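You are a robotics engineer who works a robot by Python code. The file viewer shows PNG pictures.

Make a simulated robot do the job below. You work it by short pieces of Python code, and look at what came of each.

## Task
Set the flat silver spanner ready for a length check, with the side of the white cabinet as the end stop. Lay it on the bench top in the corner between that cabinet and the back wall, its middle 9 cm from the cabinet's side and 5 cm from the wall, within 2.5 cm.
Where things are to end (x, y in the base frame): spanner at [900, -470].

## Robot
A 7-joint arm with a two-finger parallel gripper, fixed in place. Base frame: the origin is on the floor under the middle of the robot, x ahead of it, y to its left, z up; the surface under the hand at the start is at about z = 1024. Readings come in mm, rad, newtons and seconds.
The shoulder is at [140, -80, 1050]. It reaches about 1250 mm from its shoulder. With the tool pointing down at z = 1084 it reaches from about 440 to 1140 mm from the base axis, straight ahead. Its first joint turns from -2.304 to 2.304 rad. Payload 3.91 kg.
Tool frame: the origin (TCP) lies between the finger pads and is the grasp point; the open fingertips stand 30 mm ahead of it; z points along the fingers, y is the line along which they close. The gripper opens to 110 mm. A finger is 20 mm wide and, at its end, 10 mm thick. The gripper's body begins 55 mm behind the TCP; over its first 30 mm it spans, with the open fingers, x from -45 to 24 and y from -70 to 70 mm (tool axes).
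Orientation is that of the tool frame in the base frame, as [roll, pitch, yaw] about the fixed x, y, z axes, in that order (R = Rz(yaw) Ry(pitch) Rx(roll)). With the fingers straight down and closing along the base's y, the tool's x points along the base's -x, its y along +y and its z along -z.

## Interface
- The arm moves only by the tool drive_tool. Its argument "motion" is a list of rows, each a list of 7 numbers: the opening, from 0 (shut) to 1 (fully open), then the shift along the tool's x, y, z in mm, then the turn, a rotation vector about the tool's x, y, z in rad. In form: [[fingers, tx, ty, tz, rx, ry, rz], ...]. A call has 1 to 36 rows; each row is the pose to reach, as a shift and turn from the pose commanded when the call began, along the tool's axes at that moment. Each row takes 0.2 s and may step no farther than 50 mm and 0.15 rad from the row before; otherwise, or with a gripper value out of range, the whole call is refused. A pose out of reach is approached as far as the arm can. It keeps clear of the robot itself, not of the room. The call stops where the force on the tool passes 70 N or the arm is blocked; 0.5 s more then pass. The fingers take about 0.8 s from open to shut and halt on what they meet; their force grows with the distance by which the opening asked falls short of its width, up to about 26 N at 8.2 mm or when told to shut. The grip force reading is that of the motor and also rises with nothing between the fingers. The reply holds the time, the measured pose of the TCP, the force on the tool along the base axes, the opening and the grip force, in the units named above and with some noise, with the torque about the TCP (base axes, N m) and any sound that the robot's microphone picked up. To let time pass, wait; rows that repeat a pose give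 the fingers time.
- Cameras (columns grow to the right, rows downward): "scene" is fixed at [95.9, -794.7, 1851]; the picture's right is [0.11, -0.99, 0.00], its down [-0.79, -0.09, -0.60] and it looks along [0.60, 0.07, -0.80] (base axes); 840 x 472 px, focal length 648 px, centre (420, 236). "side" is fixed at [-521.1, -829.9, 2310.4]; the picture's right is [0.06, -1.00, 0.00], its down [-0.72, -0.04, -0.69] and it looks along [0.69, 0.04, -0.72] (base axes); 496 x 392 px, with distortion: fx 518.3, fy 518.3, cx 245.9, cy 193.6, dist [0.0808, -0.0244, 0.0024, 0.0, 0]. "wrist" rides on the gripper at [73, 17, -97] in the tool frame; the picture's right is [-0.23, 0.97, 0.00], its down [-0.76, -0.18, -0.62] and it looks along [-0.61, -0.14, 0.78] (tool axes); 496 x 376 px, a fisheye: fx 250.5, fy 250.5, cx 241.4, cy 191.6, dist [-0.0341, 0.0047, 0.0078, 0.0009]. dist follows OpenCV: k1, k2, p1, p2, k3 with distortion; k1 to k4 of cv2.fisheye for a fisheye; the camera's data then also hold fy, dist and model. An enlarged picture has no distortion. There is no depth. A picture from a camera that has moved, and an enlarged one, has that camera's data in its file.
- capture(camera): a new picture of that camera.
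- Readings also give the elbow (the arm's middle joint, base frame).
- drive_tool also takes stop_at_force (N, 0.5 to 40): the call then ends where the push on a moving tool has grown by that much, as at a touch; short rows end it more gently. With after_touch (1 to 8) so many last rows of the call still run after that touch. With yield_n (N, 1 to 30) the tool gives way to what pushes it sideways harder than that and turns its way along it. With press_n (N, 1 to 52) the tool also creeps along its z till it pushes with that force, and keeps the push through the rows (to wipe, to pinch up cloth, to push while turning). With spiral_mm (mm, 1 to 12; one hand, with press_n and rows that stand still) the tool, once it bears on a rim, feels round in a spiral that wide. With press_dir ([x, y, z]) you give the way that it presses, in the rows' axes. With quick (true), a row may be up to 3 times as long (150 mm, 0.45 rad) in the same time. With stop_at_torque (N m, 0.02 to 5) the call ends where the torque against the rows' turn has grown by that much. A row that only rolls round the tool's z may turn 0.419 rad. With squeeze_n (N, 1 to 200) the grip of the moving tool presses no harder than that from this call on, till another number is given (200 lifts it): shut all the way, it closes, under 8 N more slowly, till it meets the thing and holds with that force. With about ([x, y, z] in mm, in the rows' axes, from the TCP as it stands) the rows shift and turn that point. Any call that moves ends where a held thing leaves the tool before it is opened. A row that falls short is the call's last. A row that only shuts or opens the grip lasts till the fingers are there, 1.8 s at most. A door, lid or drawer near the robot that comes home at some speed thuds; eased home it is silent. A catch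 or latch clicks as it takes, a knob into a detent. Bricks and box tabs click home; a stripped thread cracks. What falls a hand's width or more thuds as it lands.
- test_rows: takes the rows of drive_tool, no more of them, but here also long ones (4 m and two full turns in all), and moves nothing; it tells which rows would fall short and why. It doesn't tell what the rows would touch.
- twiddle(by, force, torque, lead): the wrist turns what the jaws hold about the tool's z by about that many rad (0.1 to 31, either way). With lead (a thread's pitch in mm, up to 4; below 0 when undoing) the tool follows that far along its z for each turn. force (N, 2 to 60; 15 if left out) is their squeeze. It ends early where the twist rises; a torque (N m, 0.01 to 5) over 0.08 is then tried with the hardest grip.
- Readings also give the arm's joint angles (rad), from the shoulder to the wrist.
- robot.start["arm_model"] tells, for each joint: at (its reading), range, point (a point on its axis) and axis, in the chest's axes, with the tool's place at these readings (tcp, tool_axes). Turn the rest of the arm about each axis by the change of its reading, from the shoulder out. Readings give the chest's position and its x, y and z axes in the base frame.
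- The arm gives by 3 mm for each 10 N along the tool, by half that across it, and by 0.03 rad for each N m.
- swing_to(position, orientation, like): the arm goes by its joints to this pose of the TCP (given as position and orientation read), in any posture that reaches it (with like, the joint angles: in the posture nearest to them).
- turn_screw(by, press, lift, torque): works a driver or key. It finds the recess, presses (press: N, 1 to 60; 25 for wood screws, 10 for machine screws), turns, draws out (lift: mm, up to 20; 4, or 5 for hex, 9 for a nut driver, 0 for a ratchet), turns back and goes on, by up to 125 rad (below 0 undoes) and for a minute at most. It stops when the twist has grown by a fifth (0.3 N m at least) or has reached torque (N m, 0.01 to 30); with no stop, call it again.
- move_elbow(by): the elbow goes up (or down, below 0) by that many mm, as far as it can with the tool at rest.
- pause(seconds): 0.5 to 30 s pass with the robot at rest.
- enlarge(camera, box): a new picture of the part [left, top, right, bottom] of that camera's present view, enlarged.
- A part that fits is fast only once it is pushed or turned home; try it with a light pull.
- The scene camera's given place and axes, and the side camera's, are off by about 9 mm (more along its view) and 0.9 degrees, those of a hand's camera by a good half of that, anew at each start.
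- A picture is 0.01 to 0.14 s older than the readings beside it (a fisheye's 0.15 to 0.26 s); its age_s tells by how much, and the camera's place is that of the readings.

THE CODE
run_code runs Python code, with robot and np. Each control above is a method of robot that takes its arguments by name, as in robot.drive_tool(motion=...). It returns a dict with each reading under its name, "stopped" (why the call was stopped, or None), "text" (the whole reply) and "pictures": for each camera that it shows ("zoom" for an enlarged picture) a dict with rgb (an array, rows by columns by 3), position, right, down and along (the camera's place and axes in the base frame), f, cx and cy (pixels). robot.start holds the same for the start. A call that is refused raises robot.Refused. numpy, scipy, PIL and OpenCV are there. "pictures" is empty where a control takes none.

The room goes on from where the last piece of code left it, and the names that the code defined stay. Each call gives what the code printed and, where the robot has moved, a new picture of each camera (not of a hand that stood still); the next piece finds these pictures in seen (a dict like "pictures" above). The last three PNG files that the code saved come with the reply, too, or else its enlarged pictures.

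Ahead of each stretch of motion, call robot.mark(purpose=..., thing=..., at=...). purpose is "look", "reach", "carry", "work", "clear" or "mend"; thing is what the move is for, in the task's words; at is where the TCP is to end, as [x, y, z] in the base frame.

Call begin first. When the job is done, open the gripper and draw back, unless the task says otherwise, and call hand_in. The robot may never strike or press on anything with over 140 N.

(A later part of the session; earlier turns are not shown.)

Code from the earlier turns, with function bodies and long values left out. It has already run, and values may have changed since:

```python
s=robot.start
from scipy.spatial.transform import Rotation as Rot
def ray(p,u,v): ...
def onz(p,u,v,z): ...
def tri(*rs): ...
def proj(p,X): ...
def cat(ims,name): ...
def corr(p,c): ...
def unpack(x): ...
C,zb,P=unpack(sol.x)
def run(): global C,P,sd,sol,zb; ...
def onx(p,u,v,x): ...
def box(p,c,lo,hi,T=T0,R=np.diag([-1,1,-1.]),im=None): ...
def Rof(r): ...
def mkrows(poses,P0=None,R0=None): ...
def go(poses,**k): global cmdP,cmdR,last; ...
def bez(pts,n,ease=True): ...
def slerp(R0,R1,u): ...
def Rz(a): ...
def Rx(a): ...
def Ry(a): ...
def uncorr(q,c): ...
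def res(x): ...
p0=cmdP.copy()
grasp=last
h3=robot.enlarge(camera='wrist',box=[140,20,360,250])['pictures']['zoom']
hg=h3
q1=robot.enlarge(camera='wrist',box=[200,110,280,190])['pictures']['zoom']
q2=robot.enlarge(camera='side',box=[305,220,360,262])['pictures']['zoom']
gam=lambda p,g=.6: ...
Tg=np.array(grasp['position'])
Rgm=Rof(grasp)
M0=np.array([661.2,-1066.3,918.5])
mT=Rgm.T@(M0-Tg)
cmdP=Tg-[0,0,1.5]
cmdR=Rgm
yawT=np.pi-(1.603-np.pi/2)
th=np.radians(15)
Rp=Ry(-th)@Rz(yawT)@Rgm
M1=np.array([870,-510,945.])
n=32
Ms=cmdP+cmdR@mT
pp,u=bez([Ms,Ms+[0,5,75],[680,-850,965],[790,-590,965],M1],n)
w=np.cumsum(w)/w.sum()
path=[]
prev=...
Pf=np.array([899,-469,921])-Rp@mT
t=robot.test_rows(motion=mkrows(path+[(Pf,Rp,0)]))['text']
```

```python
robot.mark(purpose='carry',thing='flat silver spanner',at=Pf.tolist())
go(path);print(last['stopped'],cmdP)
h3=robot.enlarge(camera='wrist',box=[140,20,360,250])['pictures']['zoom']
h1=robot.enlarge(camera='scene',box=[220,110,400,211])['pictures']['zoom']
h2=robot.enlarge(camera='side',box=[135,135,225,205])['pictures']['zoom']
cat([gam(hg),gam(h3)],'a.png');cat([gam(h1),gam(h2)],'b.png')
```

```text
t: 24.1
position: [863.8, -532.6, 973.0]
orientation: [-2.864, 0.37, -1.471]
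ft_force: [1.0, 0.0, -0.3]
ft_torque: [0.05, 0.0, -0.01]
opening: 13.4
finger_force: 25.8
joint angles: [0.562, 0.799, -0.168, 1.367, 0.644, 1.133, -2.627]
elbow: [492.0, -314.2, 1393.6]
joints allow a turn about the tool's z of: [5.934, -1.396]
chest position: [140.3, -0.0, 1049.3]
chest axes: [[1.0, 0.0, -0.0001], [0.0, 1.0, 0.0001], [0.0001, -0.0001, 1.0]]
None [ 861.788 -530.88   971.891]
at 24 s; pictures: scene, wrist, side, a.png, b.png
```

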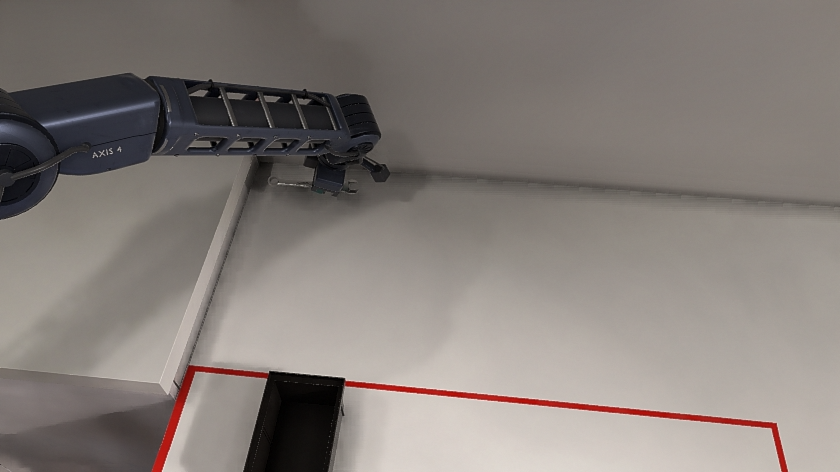

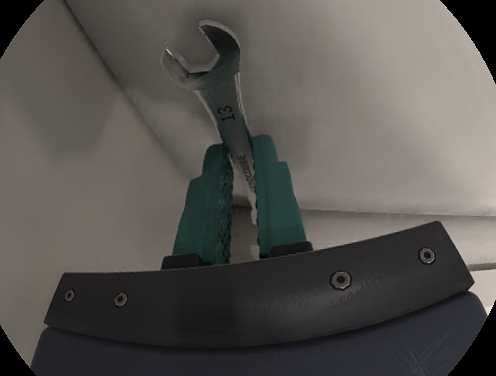

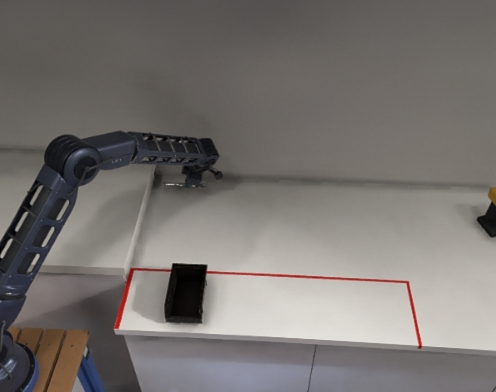

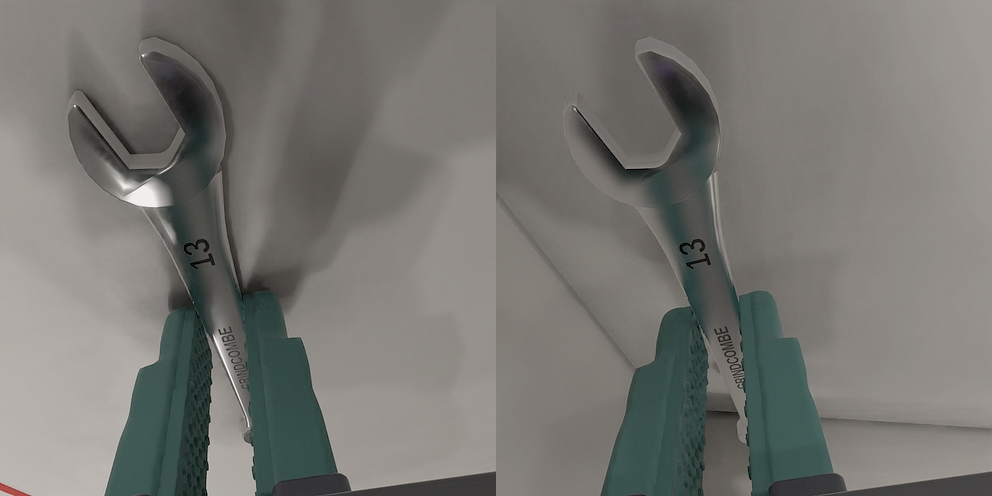

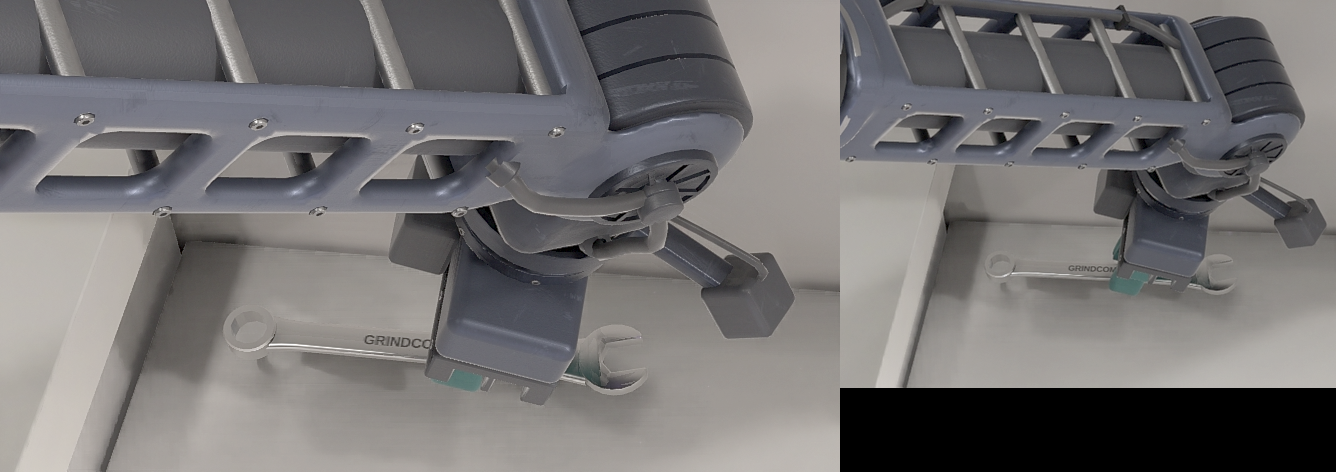

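```python
H=corr(h3,C['w']);H1=corr(h1,C['s']);H2=corr(h2,C['d'])
Tm=np.array(last['position']);Rm=Rof(last)
def held(X,Tm=None,Rm=None):
    Tm=np.array(last['position']);Rm=Rof(last);return Tm+Rm@(Rgm.T@(np.array(X)-Tg))
rg=held([663.5,-1142,923.2]);j1=held([660.6,-979.5,919.8])
print('ring pred',rg,'seen',onz(H1,249,327,rg[2]),onz(H2,158,264,rg[2]),'end',onz(H1,222,327,rg[2]))
print('jaw pred',j1,'seen',onz(H1,649,368,j1[2]))
print('mid',held(M0))
print('wall',onz(H,3,197,zb),onz(H,137,368,zb))
print('cab',onz(H,225,411,zb),onz(H,480,426,zb), 'corner',onz(H1,186,242,zb),onz(H1,107,465,zb))
e1=robot.enlarge(camera='wrist',box=[215,175,335,255])['pictures']['zoom']
e2=robot.enlarge(camera='wrist',box=[60,10,200,190])['pictures']['zoom']
cat([gam(e1),gam(e2)],'a.png')
```

```text
ring pred [ 871.181 -436.022  950.609] seen [ 866.35  -436.172  950.609] [ 866.572 -434.842  950.609] end [ 865.205 -425.331  950.609]
jaw pred [ 869.265 -598.528  946.818] seen [ 864.852 -599.522  946.818]
mid [ 872.003 -511.763  946.074]
wall [ 947.98  -550.99   914.878] [ 947.965 -435.259  914.878]
cab [ 906.608 -382.02   914.878] [ 756.927 -385.114  914.878] corner [ 942.328 -383.455  914.878] [ 817.774 -382.884  914.878]
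at 24 s; pictures: a.png
```

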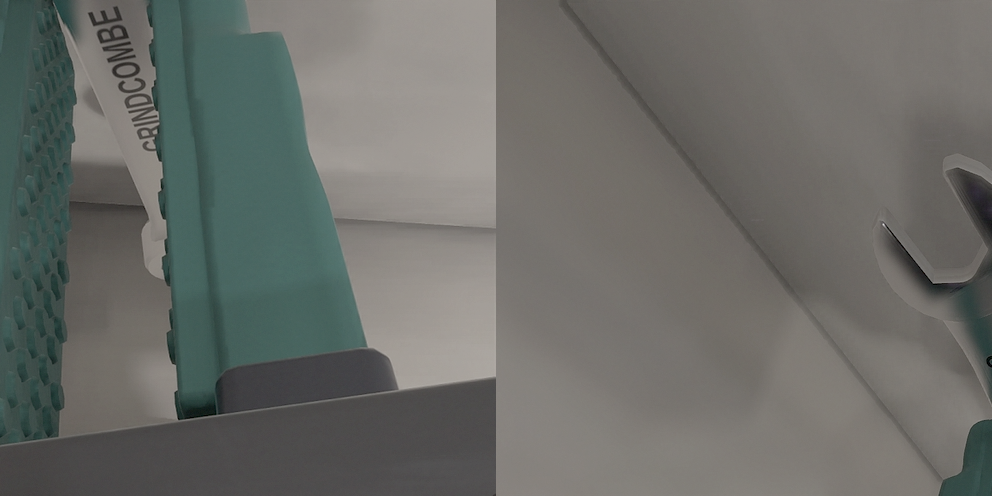

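```python
Ms=cmdP+cmdR@mT
pp,u=bez([Ms,[892,-500,932],[899,-492,925],[899,-474,925]],11,ease=False)
ms=list(pp)+[np.array([899,y,925]) for y in(-471.5,-469.8,-468.6,-467.6,-466.6,-465.6,-464.6,-463.6,-462.6)]
robot.mark(purpose='carry',thing='flat silver spanner',at=(np.array([899,-467,922.2])-Rp@mT).tolist())
go([(m-Rp@mT,Rp,0.0) for m in ms],stop_at_force=2.5)
print('mid',held(M0),cmdP)
h3=robot.enlarge(camera='wrist',box=[140,20,360,250])['pictures']['zoom']
h1=robot.enlarge(camera='scene',box=[220,125,380,215])['pictures']['zoom']
h2=robot.enlarge(camera='side',box=[135,145,218,210])['pictures']['zoom']
cat([gam(hg),gam(h3)],'a.png');cat([gam(h1),gam(h2)],'b.png')
```

```text
t: 28.9
position: [892.1, -486.3, 950.6]
orientation: [-2.864, 0.37, -1.471]
ft_force: [-0.5, -0.4, -0.1]
ft_torque: [-0.03, 0.03, -0.03]
opening: 13.4
finger_force: 26.2
joint angles: [0.515, 0.813, -0.14, 1.389, 0.649, 1.068, -2.587]
elbow: [509.1, -298.2, 1389.6]
joints allow a turn about the tool's z of: [5.76, -1.396]
chest position: [140.3, -0.0, 1049.3]
chest axes: [[1.0, 0.0, -0.0001], [0.0, 1.0, 0.0001], [0.0001, -0.0001, 1.0]]
stopped in row 20: the force on the tool changed by as much as was asked; the commanded pose now lies on the row's line, as far along as the tool got
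mid [ 900.303 -465.463  923.674] [ 892.1 -486.3  950.6]
at 29 s; pictures: scene, wrist, side, a.png, b.png
```

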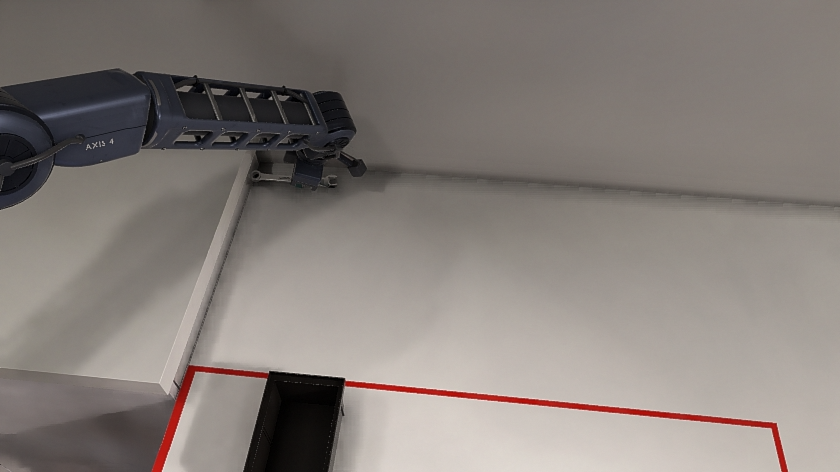

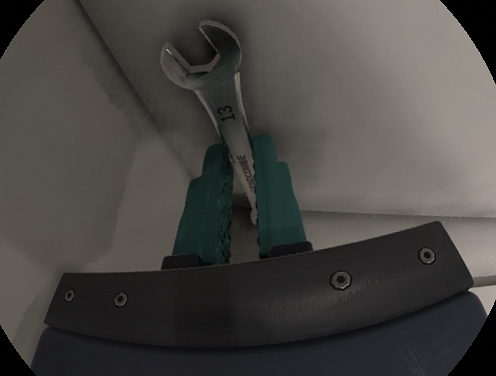

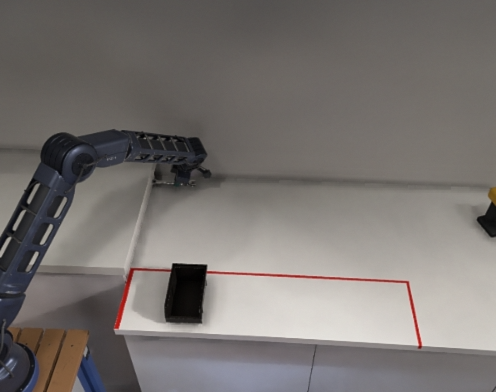

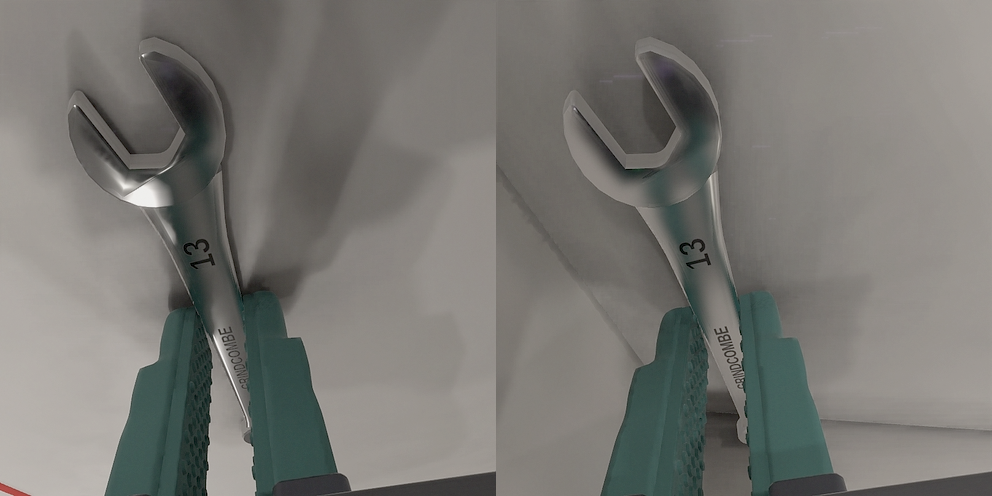

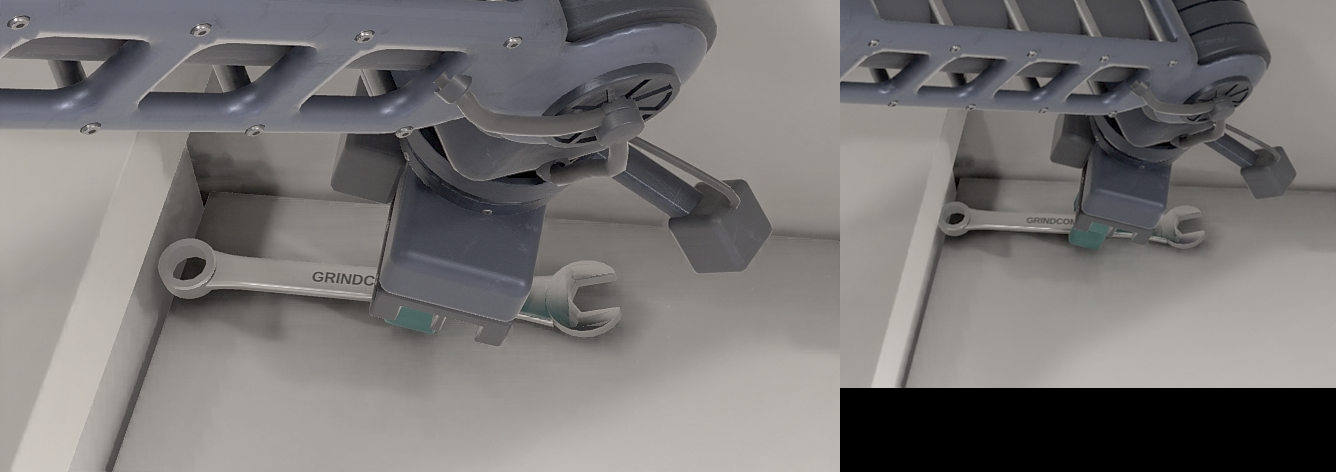

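```python
p0=cmdP.copy()
go([(p0+[0,-.8,-dz],cmdR,0.0) for dz in (.7,1.4,2.1,2.8,3.5,4.2,4.9)],stop_at_force=2.0)
print('mid',held(M0))
h3=robot.enlarge(camera='wrist',box=[140,20,360,250])['pictures']['zoom']
h1=robot.enlarge(camera='scene',box=[220,125,380,215])['pictures']['zoom']
cat([gam(h3),gam(h1)],'a.png')
```

```text
t: 30.3
position: [892.2, -485.8, 949.1]
orientation: [-2.864, 0.37, -1.471]
ft_force: [-0.2, -0.1, 0.7]
ft_torque: [0.04, 0.04, 0.05]
opening: 13.4
finger_force: 26.3
joint angles: [0.517, 0.815, -0.138, 1.386, 0.649, 1.07, -2.587]
elbow: [505.5, -295.6, 1387.1]
joints allow a turn about the tool's z of: [5.76, -1.396]
chest position: [140.3, -0.0, 1049.3]
chest axes: [[1.0, 0.0, 0.0], [0.0, 1.0, 0.0001], [0.0, -0.0001, 1.0]]
stopped in row 5: the force on the tool changed by as much as was asked; the commanded pose now lies on the row's line, as far along as the tool got
mid [ 900.403 -464.963  922.174]
at 30 s; pictures: scene, wrist, side, a.png
```

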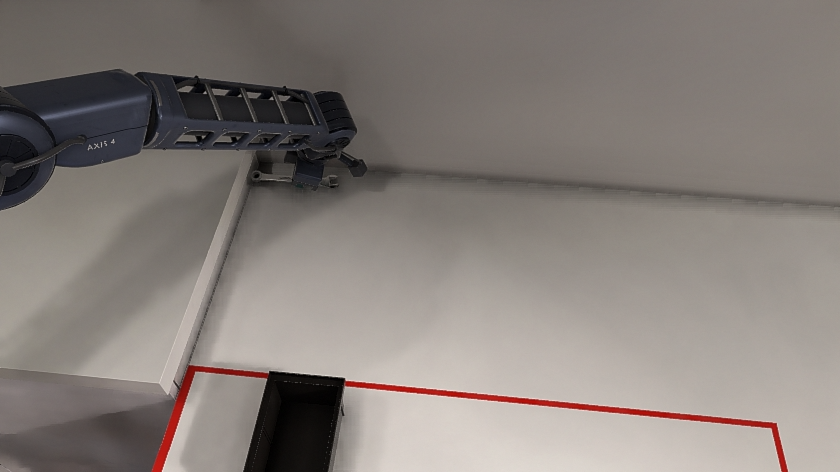

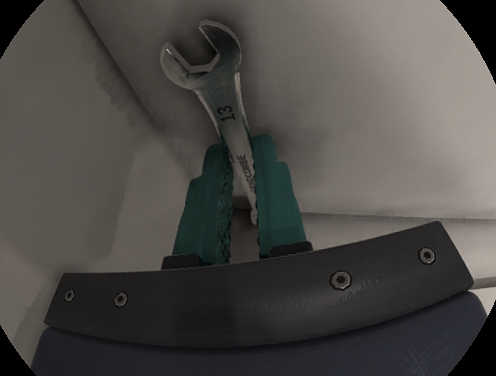

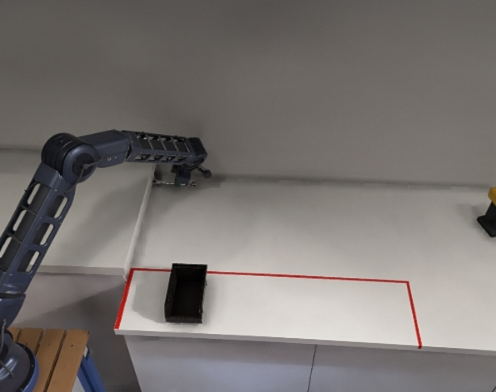

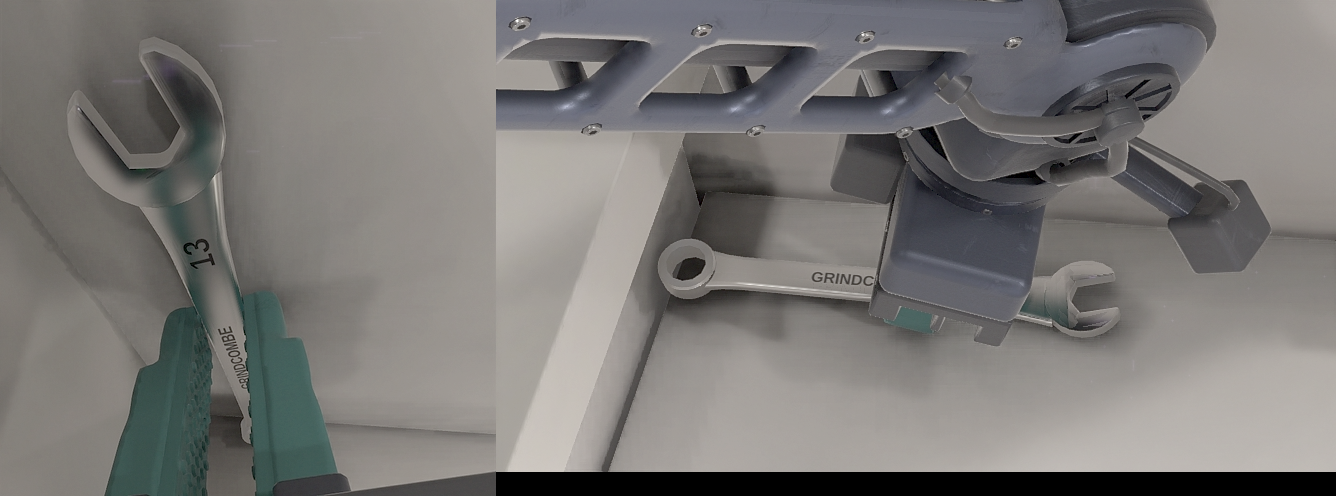

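```python
p0=cmdP.copy();end=np.array([835,-545,1095.])
pp,u=bez([p0+[0,0,.6],p0+[-5,-12,50],end+[20,15,-45],end],9)
poses=[(p0,cmdR,.23),(p0+[0,0,.6],cmdR,.23)]+[(p,cmdR,.23+.77*np.clip((t-.3)/.55,0,1)) for p,t in zip(pp,u)]
robot.mark(purpose='clear',thing='flat silver spanner',at=end.tolist())
go(poses)
h3=robot.enlarge(camera='wrist',box=[150,20,310,180])['pictures']['zoom']
h1=robot.enlarge(camera='scene',box=[220,125,380,215])['pictures']['zoom']
h2=robot.enlarge(camera='side',box=[135,145,218,210])['pictures']['zoom']
cat([gam(h3),gam(h1),gam(h2)],'a.png')
```

```text
t: 33.2
position: [835.9, -546.1, 1095.9]
orientation: [-2.863, 0.368, -1.465]
ft_force: [0.4, 0.1, 0.4]
ft_torque: [0.0, 0.03, 0.02]
opening: 110.1
finger_force: 0.2
joint angles: [0.595, 0.677, -0.169, 1.323, 0.585, 1.285, -2.564]
elbow: [446.6, -297.5, 1445.5]
joints allow a turn about the tool's z of: [5.76, -0.524]
chest position: [140.3, -0.0, 1049.3]
chest axes: [[1.0, 0.0, -0.0001], [0.0, 1.0, 0.0001], [0.0001, -0.0001, 1.0]]
at 33 s; pictures: scene, wrist, side, a.png
```

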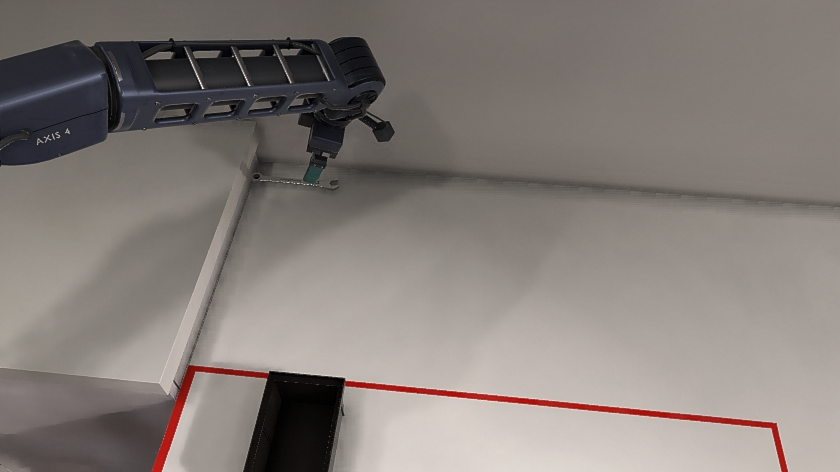

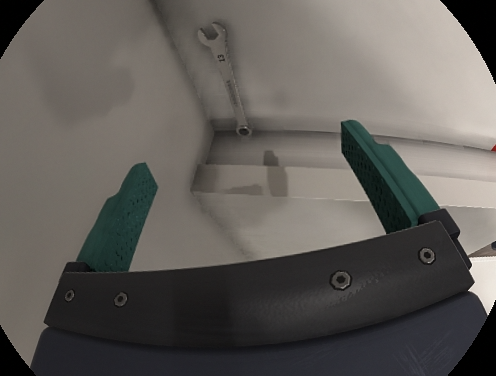

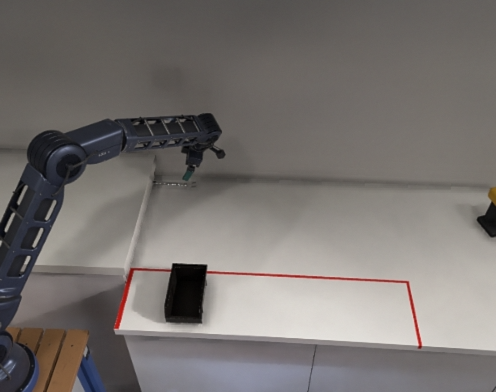

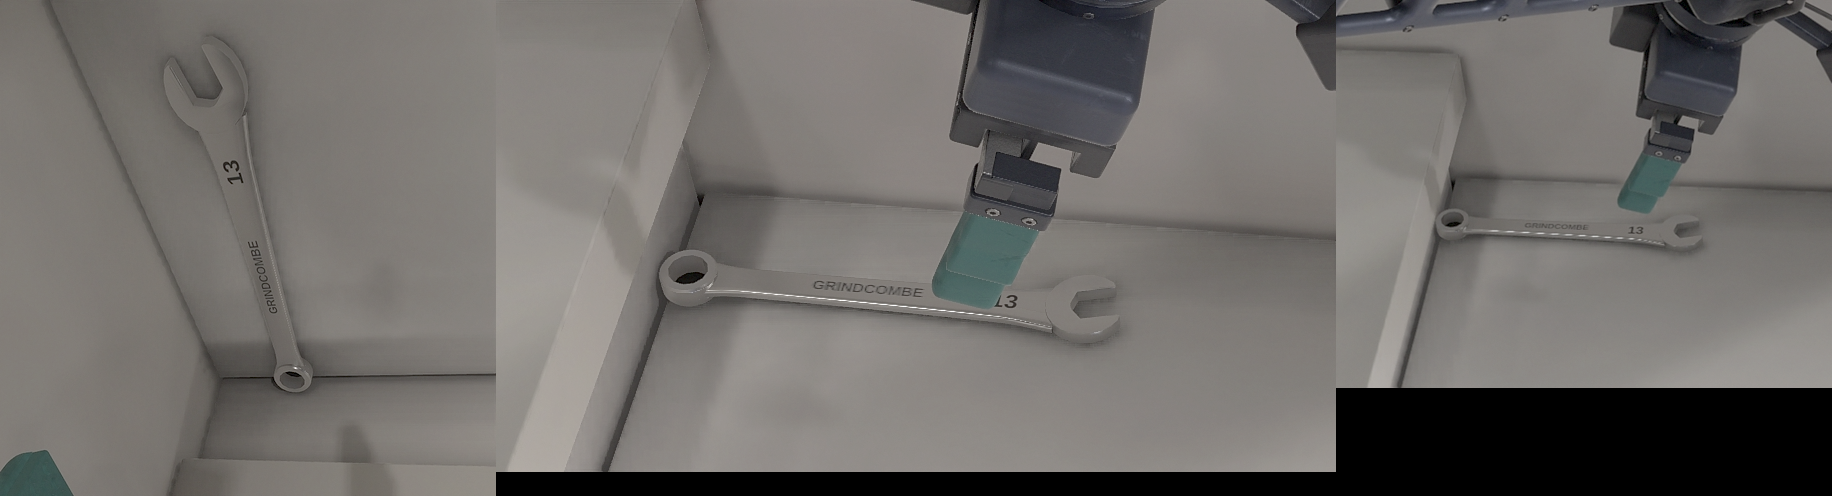

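```python
H=corr(h3,C['w']);H1=corr(h1,C['s'])
a=onz(H,295,392,923);b=onz(H,203,38,920);print('wrist',a,b,(a+b)/2,'corner',onz(H,221,378,zb),onz(H,52,5,zb))
a=onz(H1,163,270,923);b=onz(H1,623,316,920);print('scene',a,b,(a+b)/2,'corner',onz(H1,209,192,zb))
print('bin change',np.abs(seen['side']['rgb'][258:328,160:212].astype(float)-s['pictures']['side']['rgb'][258:328,160:212]).mean())
```

```text
wrist [ 898.801 -375.595  923.   ] [ 895.163 -553.36   920.   ] [ 896.982 -464.477  921.5  ] corner [ 946.806 -379.461  914.878] [ 947.333 -568.093  914.878]
scene [ 894.63  -379.716  923.   ] [ 892.697 -553.123  920.   ] [ 893.663 -466.419  921.5  ] corner [ 942.786 -383.148  914.878]
bin change 1.5091575091575091
at 33 s; pictures: none, as the robot has not moved
```

Request:
hand_in()

```text
Handed in.
```

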